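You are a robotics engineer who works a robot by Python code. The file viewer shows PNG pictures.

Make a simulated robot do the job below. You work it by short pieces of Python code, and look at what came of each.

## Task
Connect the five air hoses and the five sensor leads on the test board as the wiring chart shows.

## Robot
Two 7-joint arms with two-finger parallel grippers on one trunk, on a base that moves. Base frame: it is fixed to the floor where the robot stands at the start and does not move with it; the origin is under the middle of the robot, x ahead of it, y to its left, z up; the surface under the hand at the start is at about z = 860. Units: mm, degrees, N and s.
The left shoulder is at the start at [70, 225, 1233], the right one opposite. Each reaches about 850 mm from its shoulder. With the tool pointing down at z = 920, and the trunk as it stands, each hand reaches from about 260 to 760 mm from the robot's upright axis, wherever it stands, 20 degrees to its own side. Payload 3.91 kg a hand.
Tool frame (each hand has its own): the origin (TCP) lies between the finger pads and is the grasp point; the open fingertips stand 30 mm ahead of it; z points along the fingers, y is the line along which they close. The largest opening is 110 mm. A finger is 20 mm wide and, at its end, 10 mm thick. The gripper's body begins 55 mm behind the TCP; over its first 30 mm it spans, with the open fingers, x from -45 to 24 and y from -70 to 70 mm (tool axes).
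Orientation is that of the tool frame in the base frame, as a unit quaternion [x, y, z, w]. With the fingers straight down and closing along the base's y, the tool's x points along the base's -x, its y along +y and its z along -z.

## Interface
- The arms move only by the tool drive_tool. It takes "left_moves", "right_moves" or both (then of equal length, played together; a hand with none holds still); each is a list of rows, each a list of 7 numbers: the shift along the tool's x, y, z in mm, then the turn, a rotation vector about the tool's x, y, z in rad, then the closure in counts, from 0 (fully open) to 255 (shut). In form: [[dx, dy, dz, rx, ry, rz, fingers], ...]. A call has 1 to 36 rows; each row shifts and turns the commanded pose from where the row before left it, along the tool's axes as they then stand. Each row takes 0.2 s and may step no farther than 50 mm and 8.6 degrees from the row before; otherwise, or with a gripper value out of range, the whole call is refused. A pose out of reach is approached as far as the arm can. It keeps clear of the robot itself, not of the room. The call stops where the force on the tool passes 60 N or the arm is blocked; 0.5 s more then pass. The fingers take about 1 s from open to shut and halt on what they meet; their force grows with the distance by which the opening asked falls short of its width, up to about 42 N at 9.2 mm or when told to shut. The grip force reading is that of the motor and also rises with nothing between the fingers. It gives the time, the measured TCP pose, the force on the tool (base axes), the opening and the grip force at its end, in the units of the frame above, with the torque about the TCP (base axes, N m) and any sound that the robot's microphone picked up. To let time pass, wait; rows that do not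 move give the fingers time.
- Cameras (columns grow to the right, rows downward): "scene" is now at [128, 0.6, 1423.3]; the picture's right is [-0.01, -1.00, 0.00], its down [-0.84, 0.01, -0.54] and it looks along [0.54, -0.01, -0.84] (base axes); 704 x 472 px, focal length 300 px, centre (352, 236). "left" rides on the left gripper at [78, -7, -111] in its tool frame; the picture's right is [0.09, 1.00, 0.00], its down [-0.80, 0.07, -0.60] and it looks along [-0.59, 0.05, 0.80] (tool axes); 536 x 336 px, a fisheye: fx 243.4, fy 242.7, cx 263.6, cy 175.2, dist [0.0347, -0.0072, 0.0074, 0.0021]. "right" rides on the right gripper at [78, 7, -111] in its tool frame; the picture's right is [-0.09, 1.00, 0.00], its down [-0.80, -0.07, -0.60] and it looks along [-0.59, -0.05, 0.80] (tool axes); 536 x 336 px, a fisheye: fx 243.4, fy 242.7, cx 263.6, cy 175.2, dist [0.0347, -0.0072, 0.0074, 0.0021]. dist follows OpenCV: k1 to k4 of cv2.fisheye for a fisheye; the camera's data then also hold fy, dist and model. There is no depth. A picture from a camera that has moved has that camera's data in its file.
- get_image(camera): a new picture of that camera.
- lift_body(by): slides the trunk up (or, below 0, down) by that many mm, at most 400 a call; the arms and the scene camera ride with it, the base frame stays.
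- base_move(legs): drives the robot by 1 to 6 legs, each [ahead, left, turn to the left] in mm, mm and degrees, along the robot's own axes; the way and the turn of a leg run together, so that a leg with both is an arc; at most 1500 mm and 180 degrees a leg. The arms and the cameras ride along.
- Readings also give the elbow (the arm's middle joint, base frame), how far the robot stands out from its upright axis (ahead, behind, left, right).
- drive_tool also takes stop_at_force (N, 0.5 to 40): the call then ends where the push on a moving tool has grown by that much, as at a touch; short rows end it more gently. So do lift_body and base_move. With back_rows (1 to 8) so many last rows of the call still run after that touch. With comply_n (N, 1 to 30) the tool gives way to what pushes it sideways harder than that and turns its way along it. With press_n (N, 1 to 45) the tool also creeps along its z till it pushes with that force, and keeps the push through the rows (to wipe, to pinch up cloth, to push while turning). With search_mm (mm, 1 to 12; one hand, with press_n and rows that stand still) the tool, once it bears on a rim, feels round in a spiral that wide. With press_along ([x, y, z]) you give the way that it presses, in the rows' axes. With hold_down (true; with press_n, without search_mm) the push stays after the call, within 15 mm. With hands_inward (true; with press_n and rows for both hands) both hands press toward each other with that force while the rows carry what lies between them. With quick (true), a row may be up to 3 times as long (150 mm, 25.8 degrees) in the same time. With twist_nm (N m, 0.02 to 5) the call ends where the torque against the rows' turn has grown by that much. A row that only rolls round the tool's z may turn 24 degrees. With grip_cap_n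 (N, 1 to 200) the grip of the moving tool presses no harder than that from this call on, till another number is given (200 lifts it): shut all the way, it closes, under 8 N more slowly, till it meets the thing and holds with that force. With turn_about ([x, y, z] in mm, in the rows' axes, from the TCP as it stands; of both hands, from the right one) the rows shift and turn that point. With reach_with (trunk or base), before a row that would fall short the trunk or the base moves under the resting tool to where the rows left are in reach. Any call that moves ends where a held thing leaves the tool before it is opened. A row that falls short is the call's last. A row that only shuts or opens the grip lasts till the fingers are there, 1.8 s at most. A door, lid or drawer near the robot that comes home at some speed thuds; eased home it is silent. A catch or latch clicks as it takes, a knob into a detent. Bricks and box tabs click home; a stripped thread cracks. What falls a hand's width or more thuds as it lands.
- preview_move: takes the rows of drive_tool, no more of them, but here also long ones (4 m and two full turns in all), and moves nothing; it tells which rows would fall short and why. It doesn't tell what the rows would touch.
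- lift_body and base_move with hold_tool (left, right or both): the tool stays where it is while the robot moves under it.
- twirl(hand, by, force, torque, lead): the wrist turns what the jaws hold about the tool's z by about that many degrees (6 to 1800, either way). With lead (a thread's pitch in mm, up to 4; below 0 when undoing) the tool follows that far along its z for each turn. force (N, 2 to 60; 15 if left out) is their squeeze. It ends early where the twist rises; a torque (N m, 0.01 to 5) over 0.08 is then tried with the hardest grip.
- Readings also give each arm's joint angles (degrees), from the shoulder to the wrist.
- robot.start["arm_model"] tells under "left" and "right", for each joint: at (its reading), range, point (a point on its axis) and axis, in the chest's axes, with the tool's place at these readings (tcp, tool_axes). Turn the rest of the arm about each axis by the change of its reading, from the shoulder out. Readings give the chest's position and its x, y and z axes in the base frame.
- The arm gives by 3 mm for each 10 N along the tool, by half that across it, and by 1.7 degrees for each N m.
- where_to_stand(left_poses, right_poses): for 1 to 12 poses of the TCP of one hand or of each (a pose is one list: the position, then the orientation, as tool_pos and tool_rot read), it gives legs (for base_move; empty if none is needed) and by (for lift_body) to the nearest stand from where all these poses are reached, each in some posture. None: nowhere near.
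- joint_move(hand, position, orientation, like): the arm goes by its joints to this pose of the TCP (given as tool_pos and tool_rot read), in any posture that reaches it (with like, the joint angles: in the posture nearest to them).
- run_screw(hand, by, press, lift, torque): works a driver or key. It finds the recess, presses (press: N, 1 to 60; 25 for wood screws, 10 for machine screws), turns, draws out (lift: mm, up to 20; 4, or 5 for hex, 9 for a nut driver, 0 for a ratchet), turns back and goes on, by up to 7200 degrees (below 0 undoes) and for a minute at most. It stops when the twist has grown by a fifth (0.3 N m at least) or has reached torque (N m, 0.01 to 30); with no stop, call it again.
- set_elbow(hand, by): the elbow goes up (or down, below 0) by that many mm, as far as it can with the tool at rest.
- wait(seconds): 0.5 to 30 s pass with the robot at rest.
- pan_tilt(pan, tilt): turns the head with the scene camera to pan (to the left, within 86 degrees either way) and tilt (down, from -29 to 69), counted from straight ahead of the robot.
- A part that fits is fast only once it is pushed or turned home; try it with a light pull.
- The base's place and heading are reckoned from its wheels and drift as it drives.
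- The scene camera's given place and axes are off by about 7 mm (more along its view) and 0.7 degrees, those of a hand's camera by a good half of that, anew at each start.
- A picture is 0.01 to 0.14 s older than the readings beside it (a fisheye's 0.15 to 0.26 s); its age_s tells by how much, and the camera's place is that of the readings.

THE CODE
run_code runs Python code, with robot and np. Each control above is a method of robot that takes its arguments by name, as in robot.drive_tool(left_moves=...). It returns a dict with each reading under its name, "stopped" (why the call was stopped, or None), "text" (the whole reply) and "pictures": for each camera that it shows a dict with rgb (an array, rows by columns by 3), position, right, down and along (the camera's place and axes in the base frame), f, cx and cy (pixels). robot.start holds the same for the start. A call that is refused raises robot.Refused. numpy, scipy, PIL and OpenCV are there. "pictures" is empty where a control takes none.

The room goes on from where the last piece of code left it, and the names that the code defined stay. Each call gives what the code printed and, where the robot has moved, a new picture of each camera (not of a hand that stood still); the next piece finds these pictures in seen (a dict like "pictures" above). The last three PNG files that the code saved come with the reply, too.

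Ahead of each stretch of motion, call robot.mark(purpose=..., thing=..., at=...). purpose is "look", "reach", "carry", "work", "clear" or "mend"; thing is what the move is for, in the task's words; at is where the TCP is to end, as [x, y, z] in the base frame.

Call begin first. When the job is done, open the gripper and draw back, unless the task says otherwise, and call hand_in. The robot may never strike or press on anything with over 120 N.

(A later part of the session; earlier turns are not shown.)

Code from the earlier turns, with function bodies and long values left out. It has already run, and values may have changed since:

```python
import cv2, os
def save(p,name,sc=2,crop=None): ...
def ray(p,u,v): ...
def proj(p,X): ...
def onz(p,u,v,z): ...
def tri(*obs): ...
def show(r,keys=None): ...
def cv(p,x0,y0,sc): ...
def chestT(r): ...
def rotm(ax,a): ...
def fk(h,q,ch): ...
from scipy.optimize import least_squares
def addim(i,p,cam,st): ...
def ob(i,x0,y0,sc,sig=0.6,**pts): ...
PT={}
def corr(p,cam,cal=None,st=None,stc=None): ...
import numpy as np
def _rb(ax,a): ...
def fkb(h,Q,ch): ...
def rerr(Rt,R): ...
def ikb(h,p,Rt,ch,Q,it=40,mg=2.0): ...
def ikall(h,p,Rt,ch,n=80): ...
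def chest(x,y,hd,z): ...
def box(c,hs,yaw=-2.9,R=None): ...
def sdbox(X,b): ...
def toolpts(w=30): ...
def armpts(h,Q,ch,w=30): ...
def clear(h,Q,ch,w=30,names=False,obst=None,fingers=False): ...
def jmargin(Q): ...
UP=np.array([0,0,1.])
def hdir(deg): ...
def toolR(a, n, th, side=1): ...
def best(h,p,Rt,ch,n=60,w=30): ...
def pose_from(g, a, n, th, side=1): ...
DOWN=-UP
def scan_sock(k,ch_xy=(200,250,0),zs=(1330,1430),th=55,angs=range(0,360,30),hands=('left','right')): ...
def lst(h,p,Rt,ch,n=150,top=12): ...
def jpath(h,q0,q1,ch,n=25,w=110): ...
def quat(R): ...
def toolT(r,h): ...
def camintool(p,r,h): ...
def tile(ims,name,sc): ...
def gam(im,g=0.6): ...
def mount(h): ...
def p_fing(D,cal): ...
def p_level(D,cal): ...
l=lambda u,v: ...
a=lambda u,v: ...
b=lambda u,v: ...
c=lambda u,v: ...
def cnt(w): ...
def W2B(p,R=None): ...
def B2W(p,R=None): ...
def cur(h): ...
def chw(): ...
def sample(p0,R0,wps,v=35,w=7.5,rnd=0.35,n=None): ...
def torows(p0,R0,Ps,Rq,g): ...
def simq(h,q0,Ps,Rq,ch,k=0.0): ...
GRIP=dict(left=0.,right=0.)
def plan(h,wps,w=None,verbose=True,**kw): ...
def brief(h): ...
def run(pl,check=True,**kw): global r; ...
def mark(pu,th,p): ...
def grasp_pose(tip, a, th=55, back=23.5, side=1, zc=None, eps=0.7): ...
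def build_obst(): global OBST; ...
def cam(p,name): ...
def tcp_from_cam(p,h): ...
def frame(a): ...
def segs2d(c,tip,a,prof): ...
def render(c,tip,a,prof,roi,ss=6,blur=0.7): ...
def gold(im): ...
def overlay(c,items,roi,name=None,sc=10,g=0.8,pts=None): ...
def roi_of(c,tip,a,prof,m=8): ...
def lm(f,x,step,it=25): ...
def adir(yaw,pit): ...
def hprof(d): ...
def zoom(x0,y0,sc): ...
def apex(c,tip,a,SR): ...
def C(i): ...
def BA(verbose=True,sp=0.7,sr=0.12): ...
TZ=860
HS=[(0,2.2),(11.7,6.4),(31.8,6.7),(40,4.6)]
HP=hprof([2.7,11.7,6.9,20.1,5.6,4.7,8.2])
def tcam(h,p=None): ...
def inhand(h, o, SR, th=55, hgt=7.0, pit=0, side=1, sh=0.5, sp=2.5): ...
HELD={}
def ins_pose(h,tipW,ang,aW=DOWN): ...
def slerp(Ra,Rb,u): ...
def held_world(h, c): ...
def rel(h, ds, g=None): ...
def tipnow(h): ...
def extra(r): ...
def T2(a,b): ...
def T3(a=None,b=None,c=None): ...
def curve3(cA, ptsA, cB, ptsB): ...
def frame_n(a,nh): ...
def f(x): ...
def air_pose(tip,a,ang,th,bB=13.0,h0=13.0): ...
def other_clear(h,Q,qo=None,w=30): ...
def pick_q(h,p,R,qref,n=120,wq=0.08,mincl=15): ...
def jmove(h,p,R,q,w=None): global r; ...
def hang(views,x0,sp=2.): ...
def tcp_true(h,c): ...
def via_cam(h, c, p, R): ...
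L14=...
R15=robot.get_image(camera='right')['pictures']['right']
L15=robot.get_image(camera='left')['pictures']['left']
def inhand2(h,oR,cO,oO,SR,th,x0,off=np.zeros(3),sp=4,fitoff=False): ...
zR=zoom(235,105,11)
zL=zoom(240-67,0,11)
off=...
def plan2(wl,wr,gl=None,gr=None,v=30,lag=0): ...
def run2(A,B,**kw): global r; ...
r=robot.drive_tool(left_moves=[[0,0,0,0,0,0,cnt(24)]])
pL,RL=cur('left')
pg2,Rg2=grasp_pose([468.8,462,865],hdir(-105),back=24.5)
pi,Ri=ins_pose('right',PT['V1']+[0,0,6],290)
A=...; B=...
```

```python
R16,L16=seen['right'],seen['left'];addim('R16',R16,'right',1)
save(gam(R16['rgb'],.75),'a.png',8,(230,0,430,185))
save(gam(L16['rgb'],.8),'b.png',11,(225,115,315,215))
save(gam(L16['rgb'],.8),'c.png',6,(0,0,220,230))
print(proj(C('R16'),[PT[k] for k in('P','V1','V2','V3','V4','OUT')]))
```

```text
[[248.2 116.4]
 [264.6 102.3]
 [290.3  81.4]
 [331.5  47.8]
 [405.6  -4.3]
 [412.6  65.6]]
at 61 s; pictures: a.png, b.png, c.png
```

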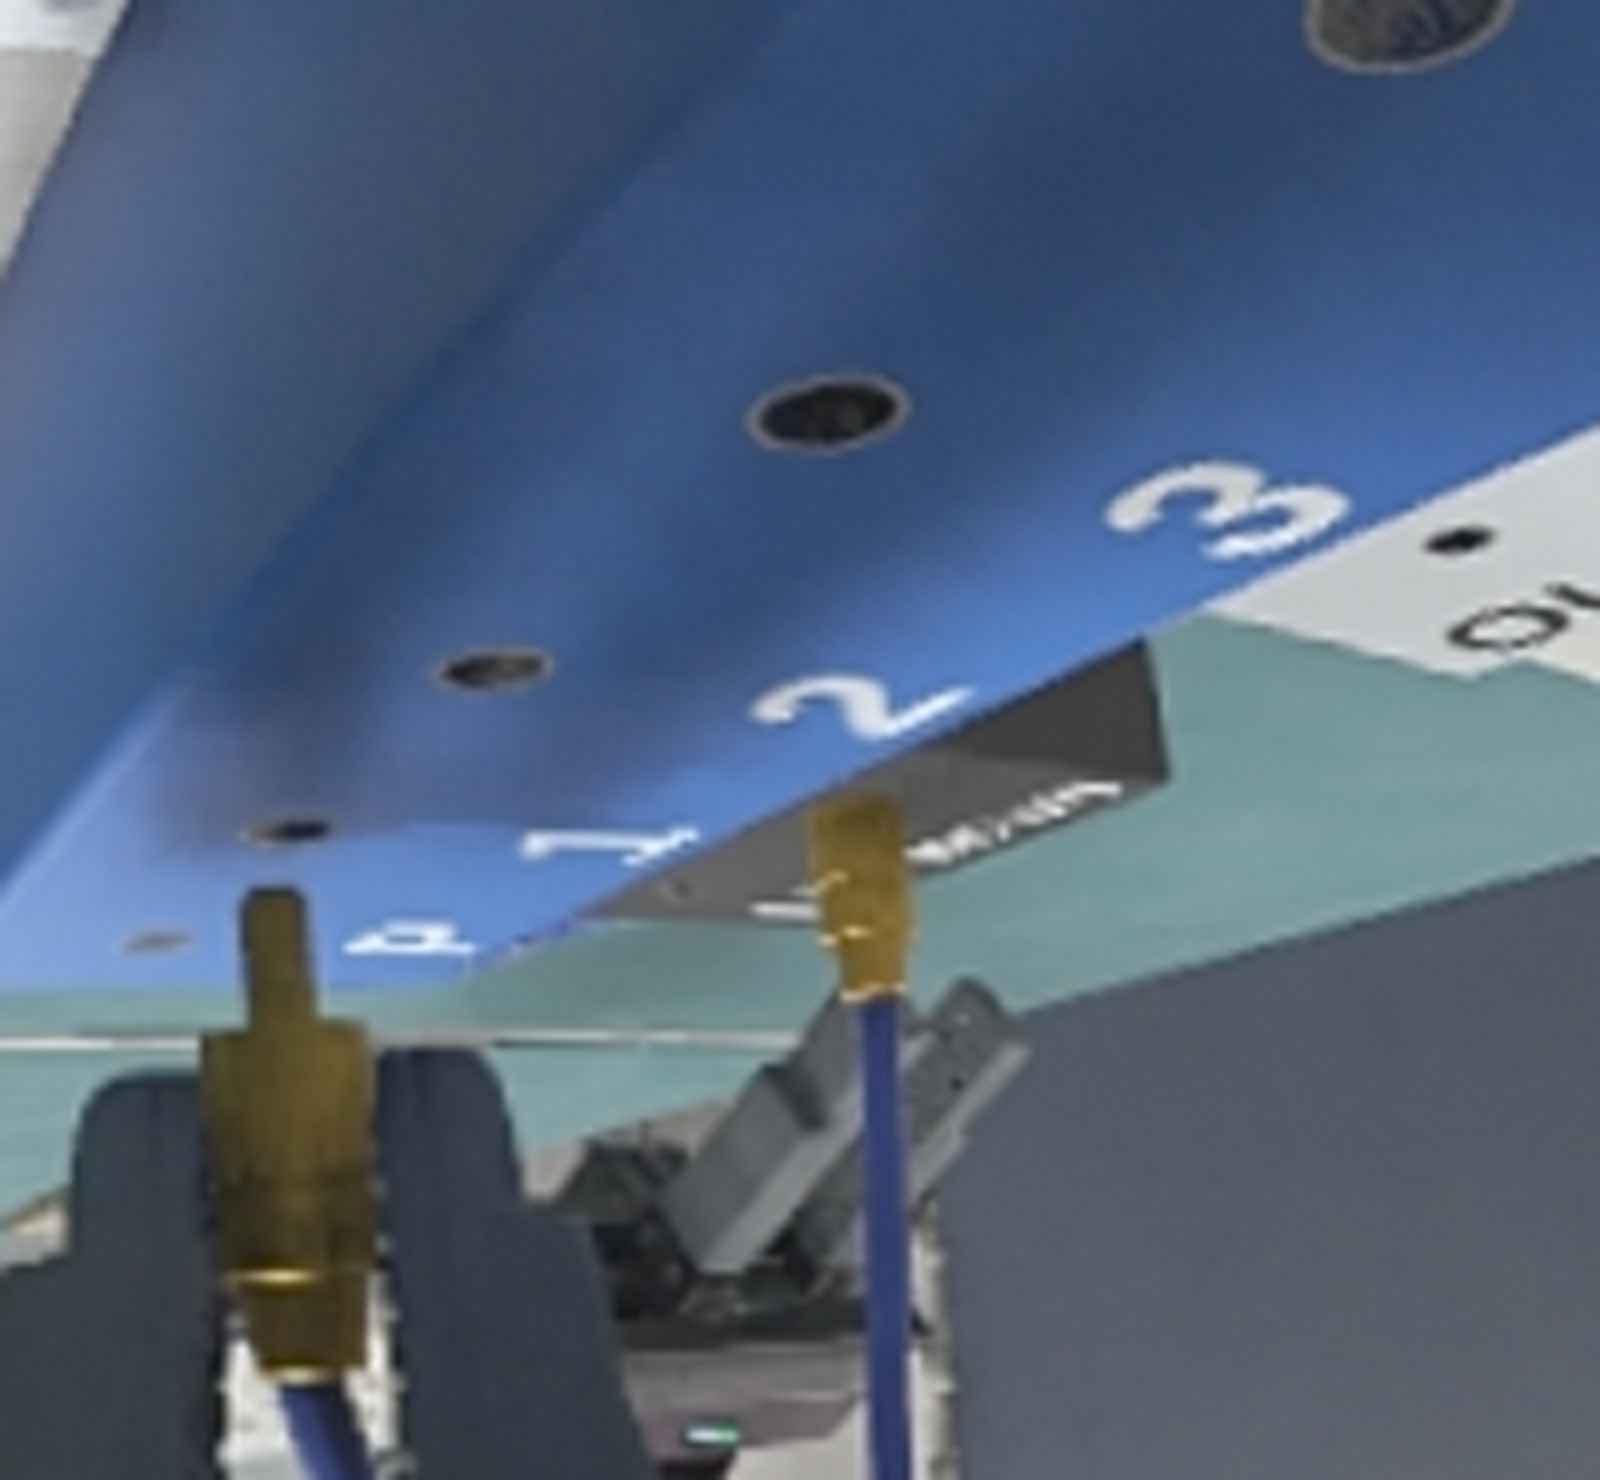

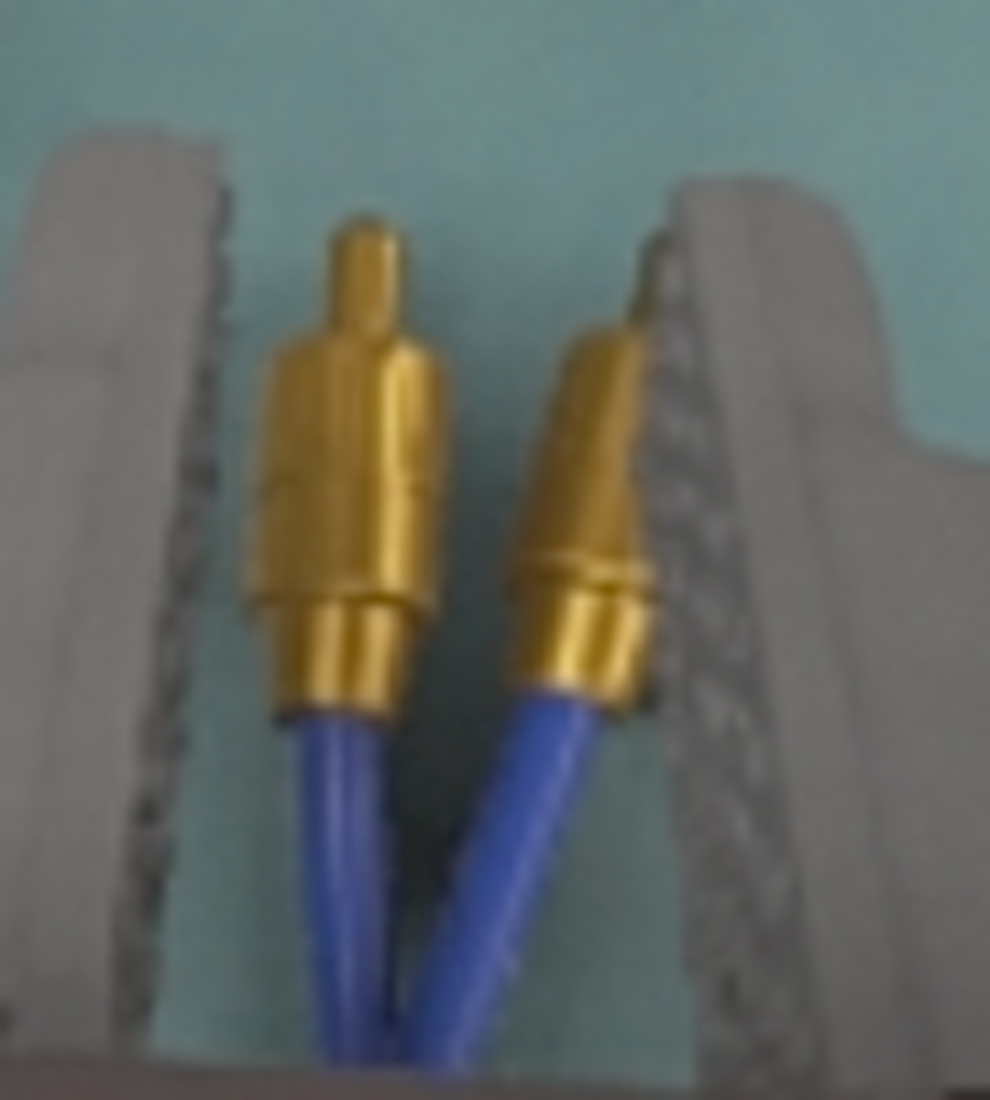

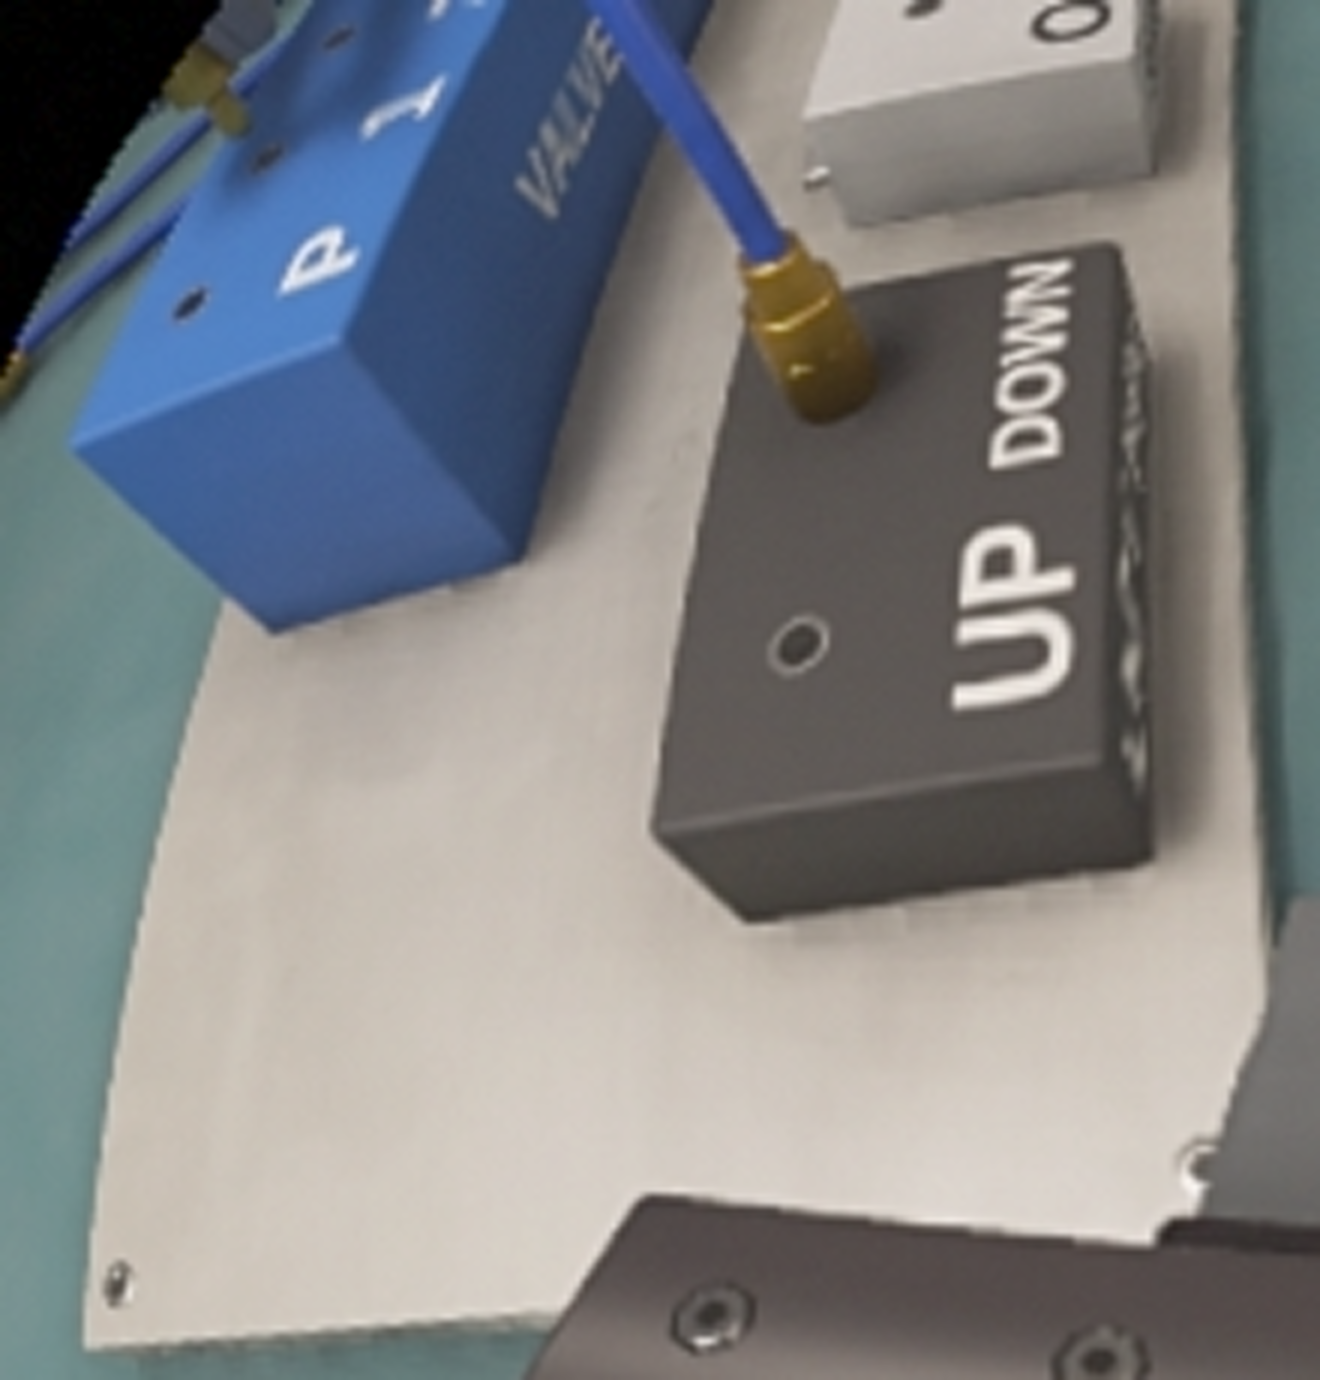

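```python
ob('R16',230,0,8,P=(155,941),V1=(290,831),V2=(494,669),V3=(828,413),OUT=(1459,540),sig=0.25)
addim('L16',L16,'left',1)
ob('L16',0,0,6,P=(191,303),V1=(266,158),V2=(339,39),AU=(799,645),sBL=(118,1283),bBL=(87,1349),sig=0.35)
BA(sp=1.2,sr=0.2)
tw,aw=held_world('right',C('R16'));print('tip',tw,aw.round(3).tolist(),'V1',PT['V1'])
print('tri tip',tri((C('R16'),*zoom(230,0,8)((272,886))[0]),(C('L16'),*zoom(0,0,6)((240,130))[0])))
t,a_=HELD['right']
tile([overlay(C('R16'),[(tw,aw,HP)],(240,95,290,180),sc=12,pts=[PT['V1']]),overlay(C('L16'),[(tw,aw,HP)],(15,0,65,40),sc=18,pts=[PT['V1']])],'a.png',1)
```

```text
scene [-4.59, -0.71, 3.62, -0.2, -0.59, -0.04] sd [1.85, 1.89, 1.51, 0.18, 0.18, 0.16]
left [0.11, 0.07, 5.96, -0.1, -0.14, 0.08] sd [0.38, 0.38, 0.55, 0.11, 0.1, 0.11]
right [-2.32, 0.03, -3.14, 0.17, -0.0, 0.33] sd [0.51, 0.47, 0.66, 0.14, 0.14, 0.12]
{0: [-1.19, 0.29, 0.09], 1: [0.0, 0.0, 0.0]} nz rms [0.26, 0.56, 0.8, 0.07, 0.1, 0.09]
L7 rms 0.12 [0.45, 0.17, -1.28, -0.14, 0.06, 0.08] []
R13 rms 0.33 [0.31, -0.61, -0.65, 0.13, -0.01, 0.03] []
R16 rms 0.06 [-0.36, -0.35, -0.92, 0.01, 0.07, 0.01] []
L16 rms 0.24 [0.11, 0.85, -1.6, -0.03, -0.17, -0.06] []
sd AD [0.6 0.8 0.8]
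tip [680.8 312.7 937.6] [0.0, -0.003, -1.0] V1 [678.3 314.9 931.6]
tri tip (array([681.5, 311.8, 937.5]), [0.3, 0.3])
at 61 s; pictures: a.png
```

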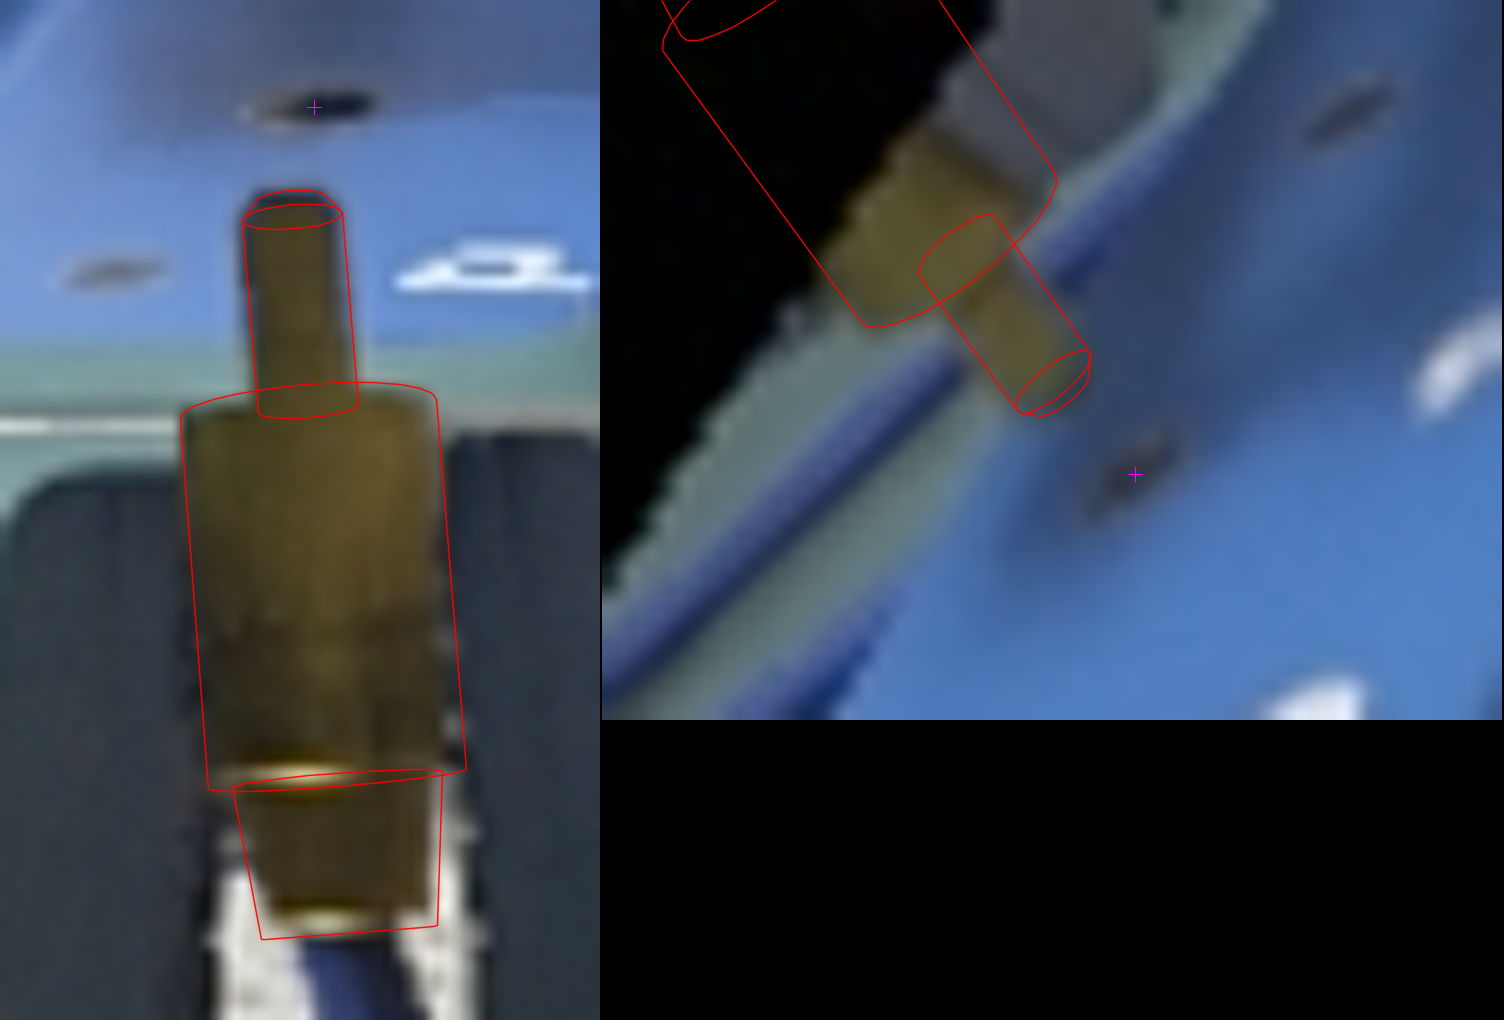

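```python
def insert(h,tw,sock,press=20,fstop=7,deep=2.5):
    global r
    d=np.asarray(sock,float)-tw;z0=cur(h)[0][2];gap=-d[2]
    n=int(np.ceil((gap-2+10)/1.8))
    ds=[(d[0]*.6,d[1]*.6,-.5),(d[0]*.4,d[1]*.4,-1.5)]+[(0,0,-1.8)]*n
    r=robot.drive_tool(**{h+'_moves':rel(h,ds)},stop_at_force=fstop);dep=z0-cur(h)[0][2]-gap
    print('depth %.1f'%dep,r[h+'_ft_force'],r.get('heard'),(r['stopped'] or '')[:20])
    if dep<deep: return False
    return press_home(h,z0-gap,press)
def press_home(h,zface,press=20,**kw):
    global r,ZF
    ZF=zface;ax=(cur(h)[1].T@DOWN).tolist()
    r=robot.drive_tool(**{h+'_moves':[[0,0,0,0,0,0,255]]*5},press_n=press,press_along=ax,**kw)
    print('pressed depth %.1f'%(zface-cur(h)[0][2]),r[h+'_ft_force'],'HEARD',r.get('heard'),r['stopped']);
    if kw: extra(r)
    return True
mark('work','push air hose 1 into port 1',cur('right')[0]+[-2.6,2.3,-17])
zface=cur('right')[0][2]-(tw[2]-PT['V1'][2])
ok=insert('right',tw,PT['V1'])
Rx=robot.get_image(camera='right')['pictures']['right'];Lx=robot.get_image(camera='left')['pictures']['left']
tile([cv2.resize(gam(Rx['rgb'][95:185,235:300],.6),None,fx=10,fy=10,interpolation=cv2.INTER_CUBIC),cv2.resize(gam(Lx['rgb'][0:50,15:75],.7),None,fx=14,fy=14,interpolation=cv2.INTER_CUBIC)],'a.png',1)
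```

```text
depth 10.0 [-0.8, 0.9, -0.1] None stopped in row 10 (r
pressed depth 13.5 [-3.5, -3.3, 18.4] HEARD snap None
at 64 s; pictures: scene, right, a.png
```

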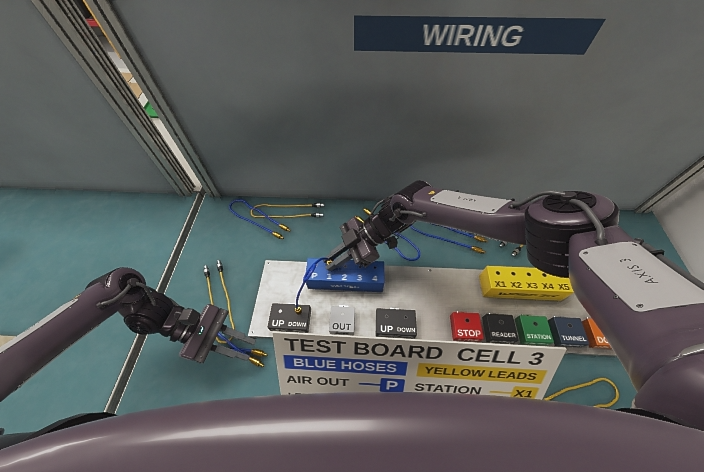

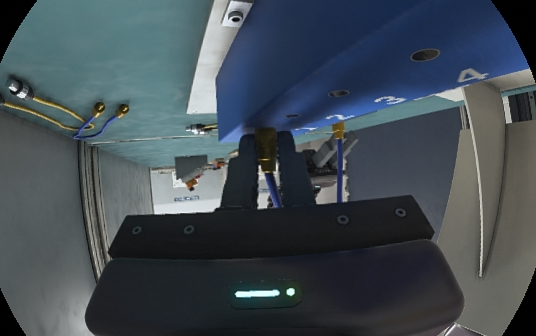

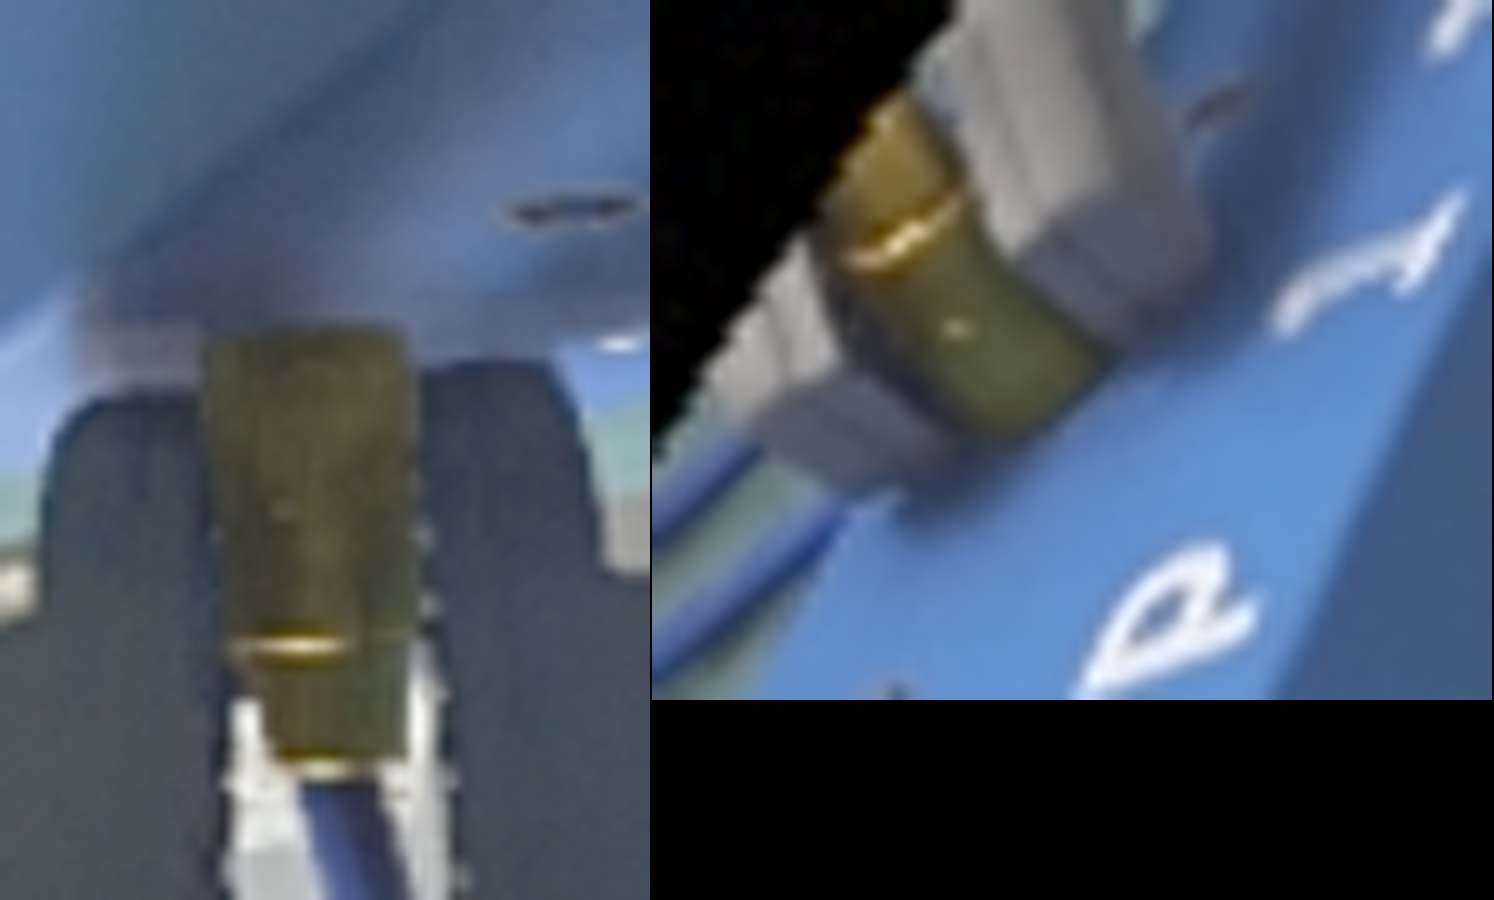

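```python
def release(h,wps,w=26,v=35,F=None):
    # ease the push, open, draw back along the fingers and on through wps, in one call
    global r
    p0,R0=cur(h);F=np.array(r[h+'_ft_force']) if F is None else np.array(F);d=F*np.array([.2,.2,.42]);ds=R0.T@d/2
    pl=plan(h,[(p0-40*R0[:,2],R0)]+wps,w=w,v=v)
    pl['rows']=[[*ds.tolist(),0,0,0,255]]*2+[[0,0,0,0,0,0,cnt(w)]]+pl['rows']
    return pl
pR,RR=cur('right')
mark('clear','air hose 1 in port 1',[735,190,1080])
pl=release('right',[(np.array([735,190,1080.]),RR)],w=30);run(pl)
def lying(c,o,SR,zc=None,r0=7.0,pit=0,sp=2.):
    z=(TZ if zc is None else zc)+r0;mid=(SR[1][0]+SR[2][0])/2;k=[i for i in range(len(o)) if np.isfinite(o[i,0])]
    A_=onz(c,*o[k[0]],z+3);B_=onz(c,*o[k[-1]],z+3);yaw=np.degrees(np.arctan2(*(A_-B_)[1::-1]))
    def f(x):
        a=adir(x[3],x[4]);e=(apex(c,x[:3],a,SR)-o).ravel()/.4
        return np.r_[e[np.isfinite(e)],((x[:3]-mid*a)[2]-z)/.7,(x[4]-pit)/sp]
    q=least_squares(f,[*A_,yaw,0]);print('lying',q.x,'res',q.fun);return q.x[:3],q.x[3],q.x[4]
z=zoom(225,115,11)
t2a,y2a,_=lying(C('L16'),z((370,213),(362,335),(345,595),(337,707)),HS)
t2b,y2b,_=lying(C('L16'),z((690,222),(None,None),(592,570),(565,690)),HS)
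print(tcp_true('left',C('L16'))[0],cur('left')[0])
```

```text
plan 7 rows ok True clear 34 man@0 jm 37 qend [  80   28 -109   61  -43   55   27]
right t 67.2 stop None pos [ 733.3  191.6 1081.5] F [0.4, -0.2, -0.6] w 30.3 gf 0.0 q [  80   30 -106   64  -45   52   27] elb [534.0, -109.3, 1377.2] chest z 1432.0 {}
  err [-1.7  1.6  1.5] rot [-0.8 -0.6 -0.4]
lying [ 475.   463.2  867.5 -104.9    1.4] res [-0.   0.7  0.  -0.6 -0.  -0.9  0.   0.9 -0.   0.7]
lying [ 450.8  467.8  867.3 -117.4    0.6] res [-0.2  0.1  0.6  0.6 -0.4 -0.6  0.1  0.3]
[485.  514.3 927.8] [484.8 512.4 927.4]
at 67 s; pictures: scene, right
```

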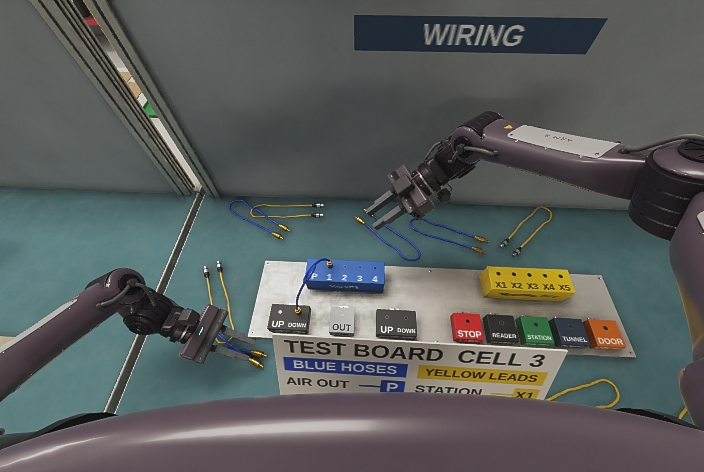

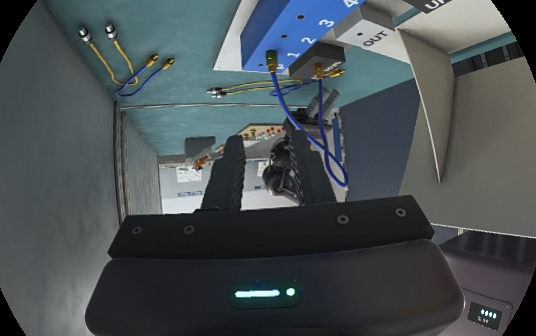

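```python
a2=hdir(y2a);lat=np.array([a2[1],-a2[0],0]);print(lat)
cL=C('L16');off=cur('left')[0]-tcp_true('left',cL)[0];off[2]=0
def gp(s_,c_,eps): 
    p,R=grasp_pose(t2a+c_*lat,a2,back=s_,eps=eps);return p+off*0.5,R
p0,R0=cur('left');pg,Rg=gp(18.5,-11,0)
zs=[34,24,18,15.5,14.5,13.5,12.5,11.5,10.5,9.5]
Ps=np.array([pg+[0,0,z_] for z_ in zs]);Ps[0,:2]=(Ps[0,:2]*2+p0[:2])/3
mark('work','air hose 2, part its two plugs',pg+[0,0,12]+13*lat)
r=robot.drive_tool(left_moves=torows(p0,R0,Ps,[Rg]*len(zs),cnt(32)),stop_at_force=2);GRIP['left']=cnt(32);brief('left')
p,R=cur('left');print('corner',p+R@np.array([-10,0,30]))
save(gam(robot.get_image(camera='left')['pictures']['left']['rgb'],.8),'a.png',10,(215,100,315,200))
```

```text
[-1.   0.3  0. ]
left t 70.5 stop stopped in row 10 (left hand): the force on the tool changed by as much as was asked; the commanded pose now lies on the row's line, as far along as the tool got pos [494.8 497.6 896.1] F [0.3, 0.4, 0.7] w 32.1 gf 0.0 q [ 11  50 -42  69 -75  23 154] elb [321.4, 698.0, 1235.6] chest z 1432.0 {}
corner [490.  479.5 870.6]
at 71 s; pictures: scene, left, a.png
```

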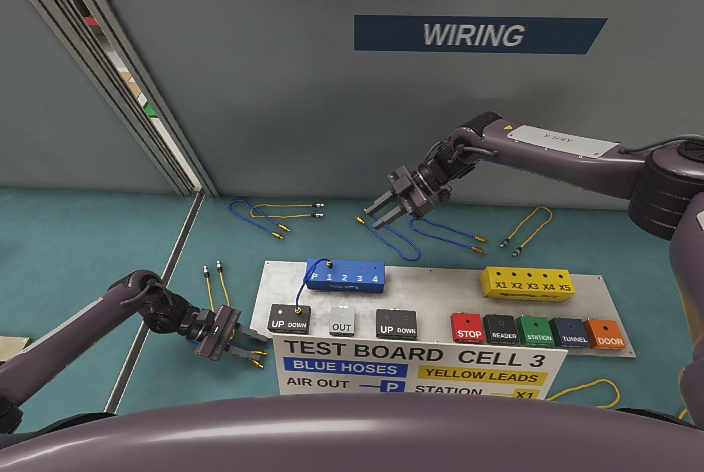

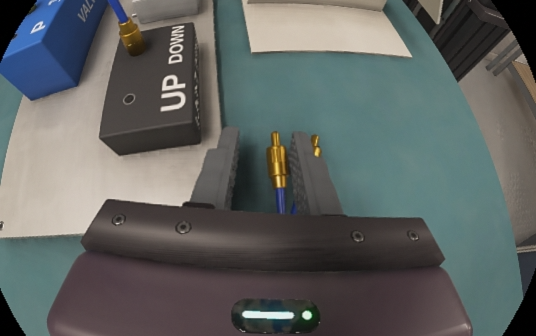

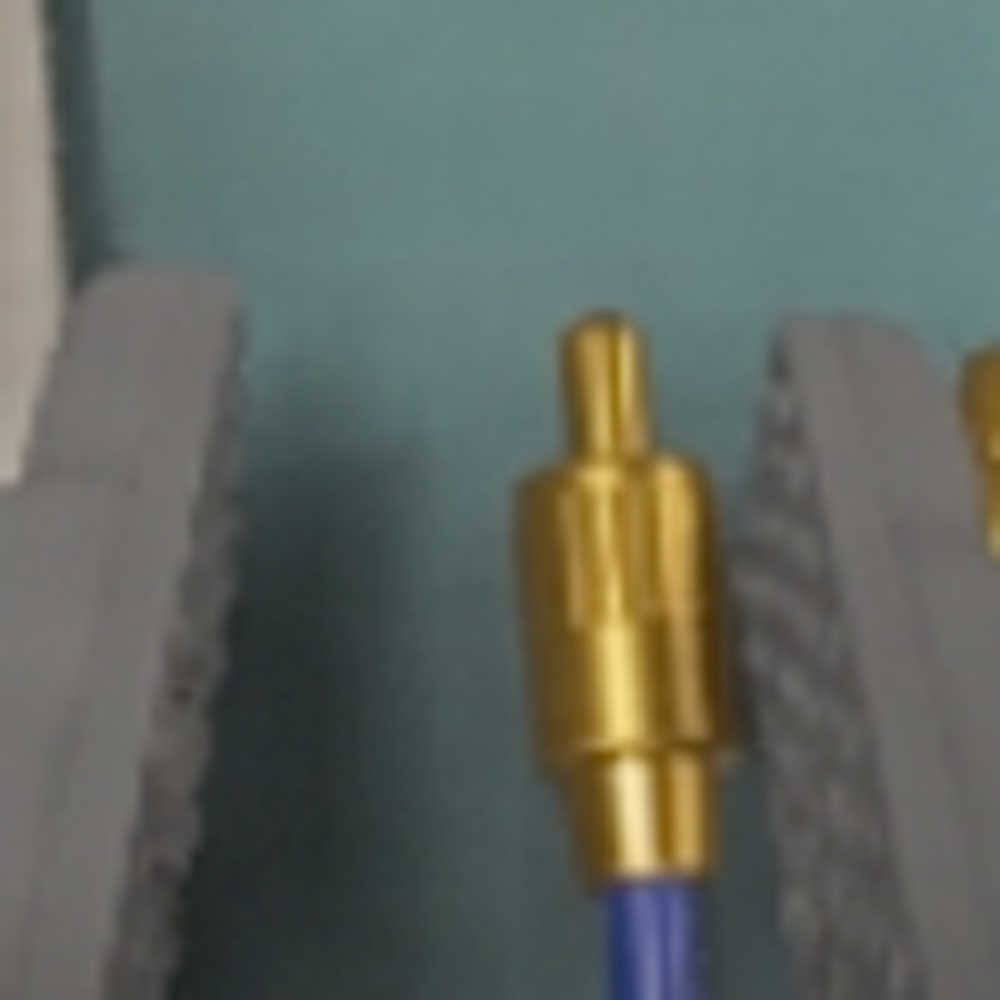

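```python
r=robot.drive_tool(left_moves=rel('left',[lat*3+[0,0,.2],lat*4.5,lat*4.5,lat*3]),stop_at_force=5);brief('left')
L17=robot.get_image(camera='left')['pictures']['left']
save(gam(L17['rgb'],.8),'a.png',10,(215,100,335,215));save(robot.get_image(camera='scene')['pictures']['scene'],'b.png',10,(200,310,290,385))
```

```text
left t 71.7 stop None pos [480.7 500.2 897.7] F [1.5, -0.2, 2.8] w 31.9 gf 0.1 q [  8  52 -40  72 -74  23 154] elb [310.5, 704.0, 1243.0] chest z 1432.0 {}
at 72 s; pictures: scene, left, a.png, b.png
```

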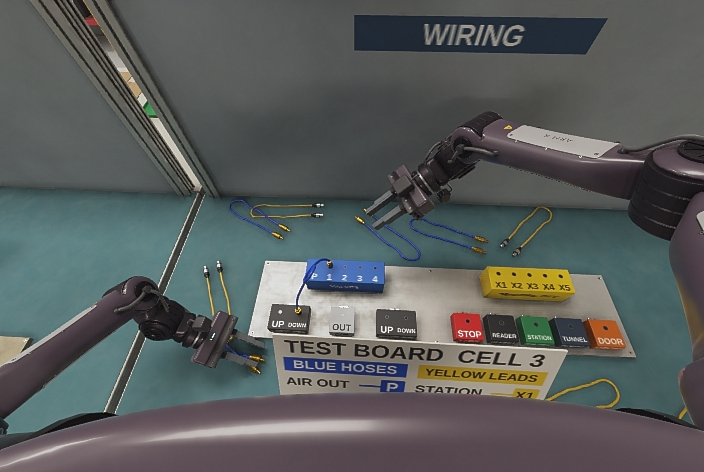

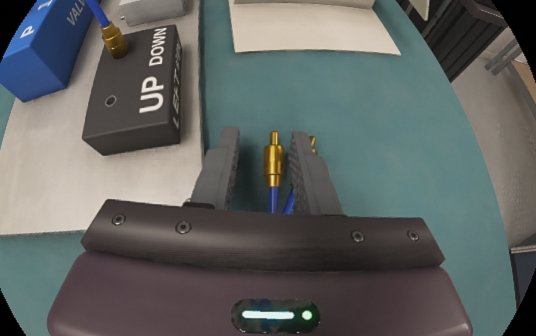

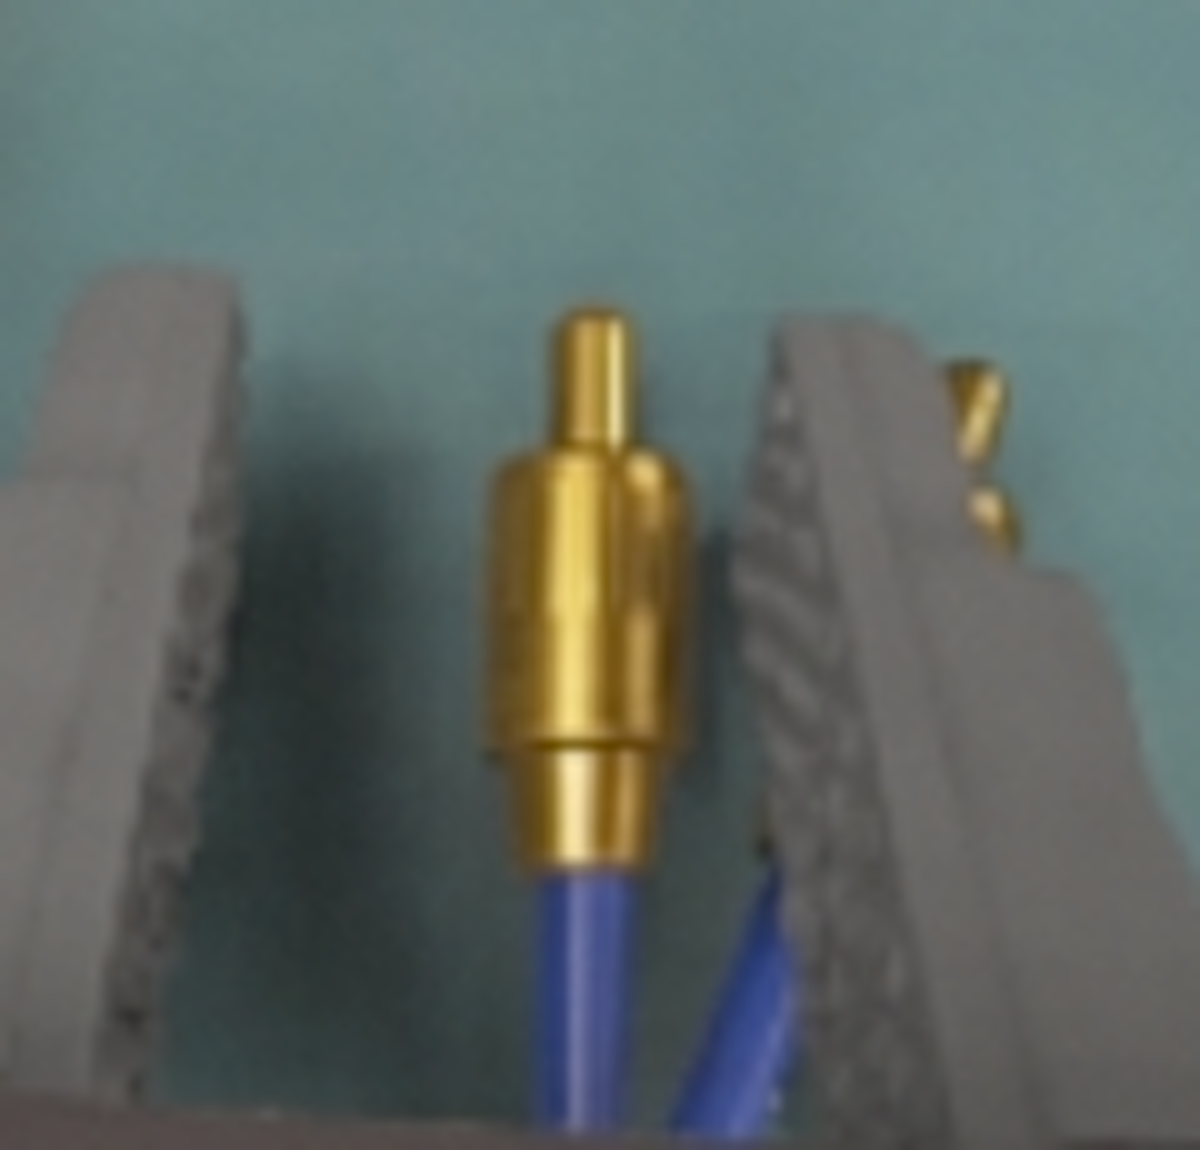

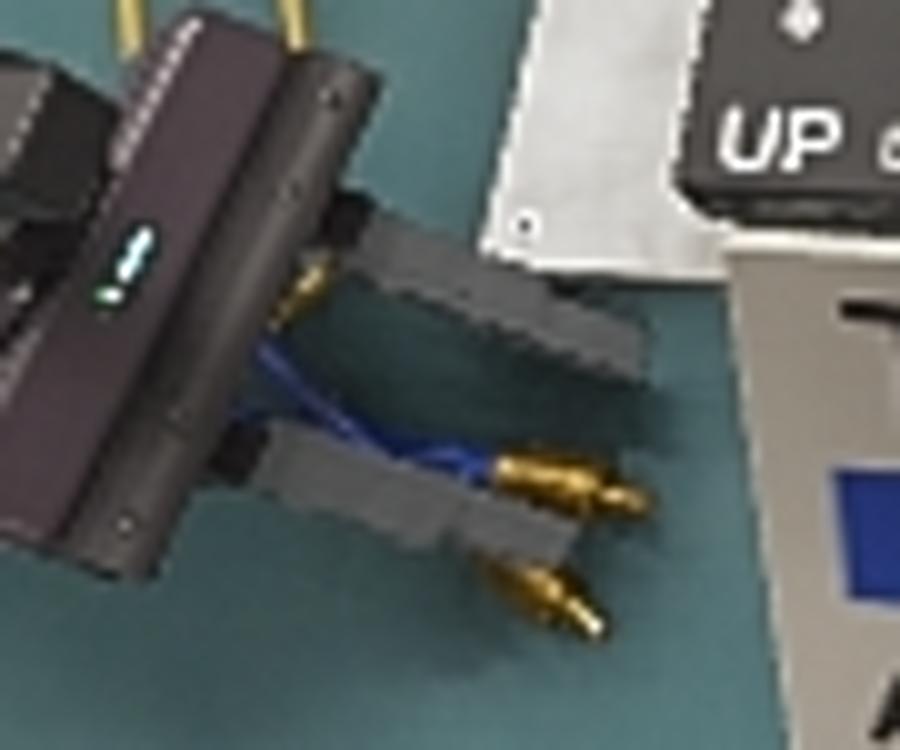

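```python
p0,R0=cur('left');Rg=toolR(hdir(-120),UP,45)
pgl=np.array([497,565,TZ+28])-Rg@np.array([-10,0,30.])
mark('mend','air hose 2, upper leg',pgl+[0,0,-24])
pl=plan('left',[(p0+[3,15,22],R0),(pgl,Rg)],w=22,v=25);run(pl)
L18=robot.get_image(camera='left')['pictures']['left']
save(gam(L18['rgb'],.8),'a.png',6,(170,20,370,215));save(robot.get_image(camera='scene')['pictures']['scene'],'b.png',10,(175,300,290,385))
```

```text
plan 6 rows ok True clear 42 table@0 jm 1 qend [ 27  55 -55  63 -83  18 141]
left t 73.3 stop None pos [503.8 577.1 917. ] F [-0.3, 0.2, -0.2] w 22.3 gf 0.1 q [ 31  58 -64  67 -78  23 145] elb [365.3, 720.9, 1285.7] chest z 1430.7 {}
  err [-0.3 -0.1  0.7] rot [0.1 0.1 0.2]
at 73 s; pictures: scene, left, a.png, b.png
```

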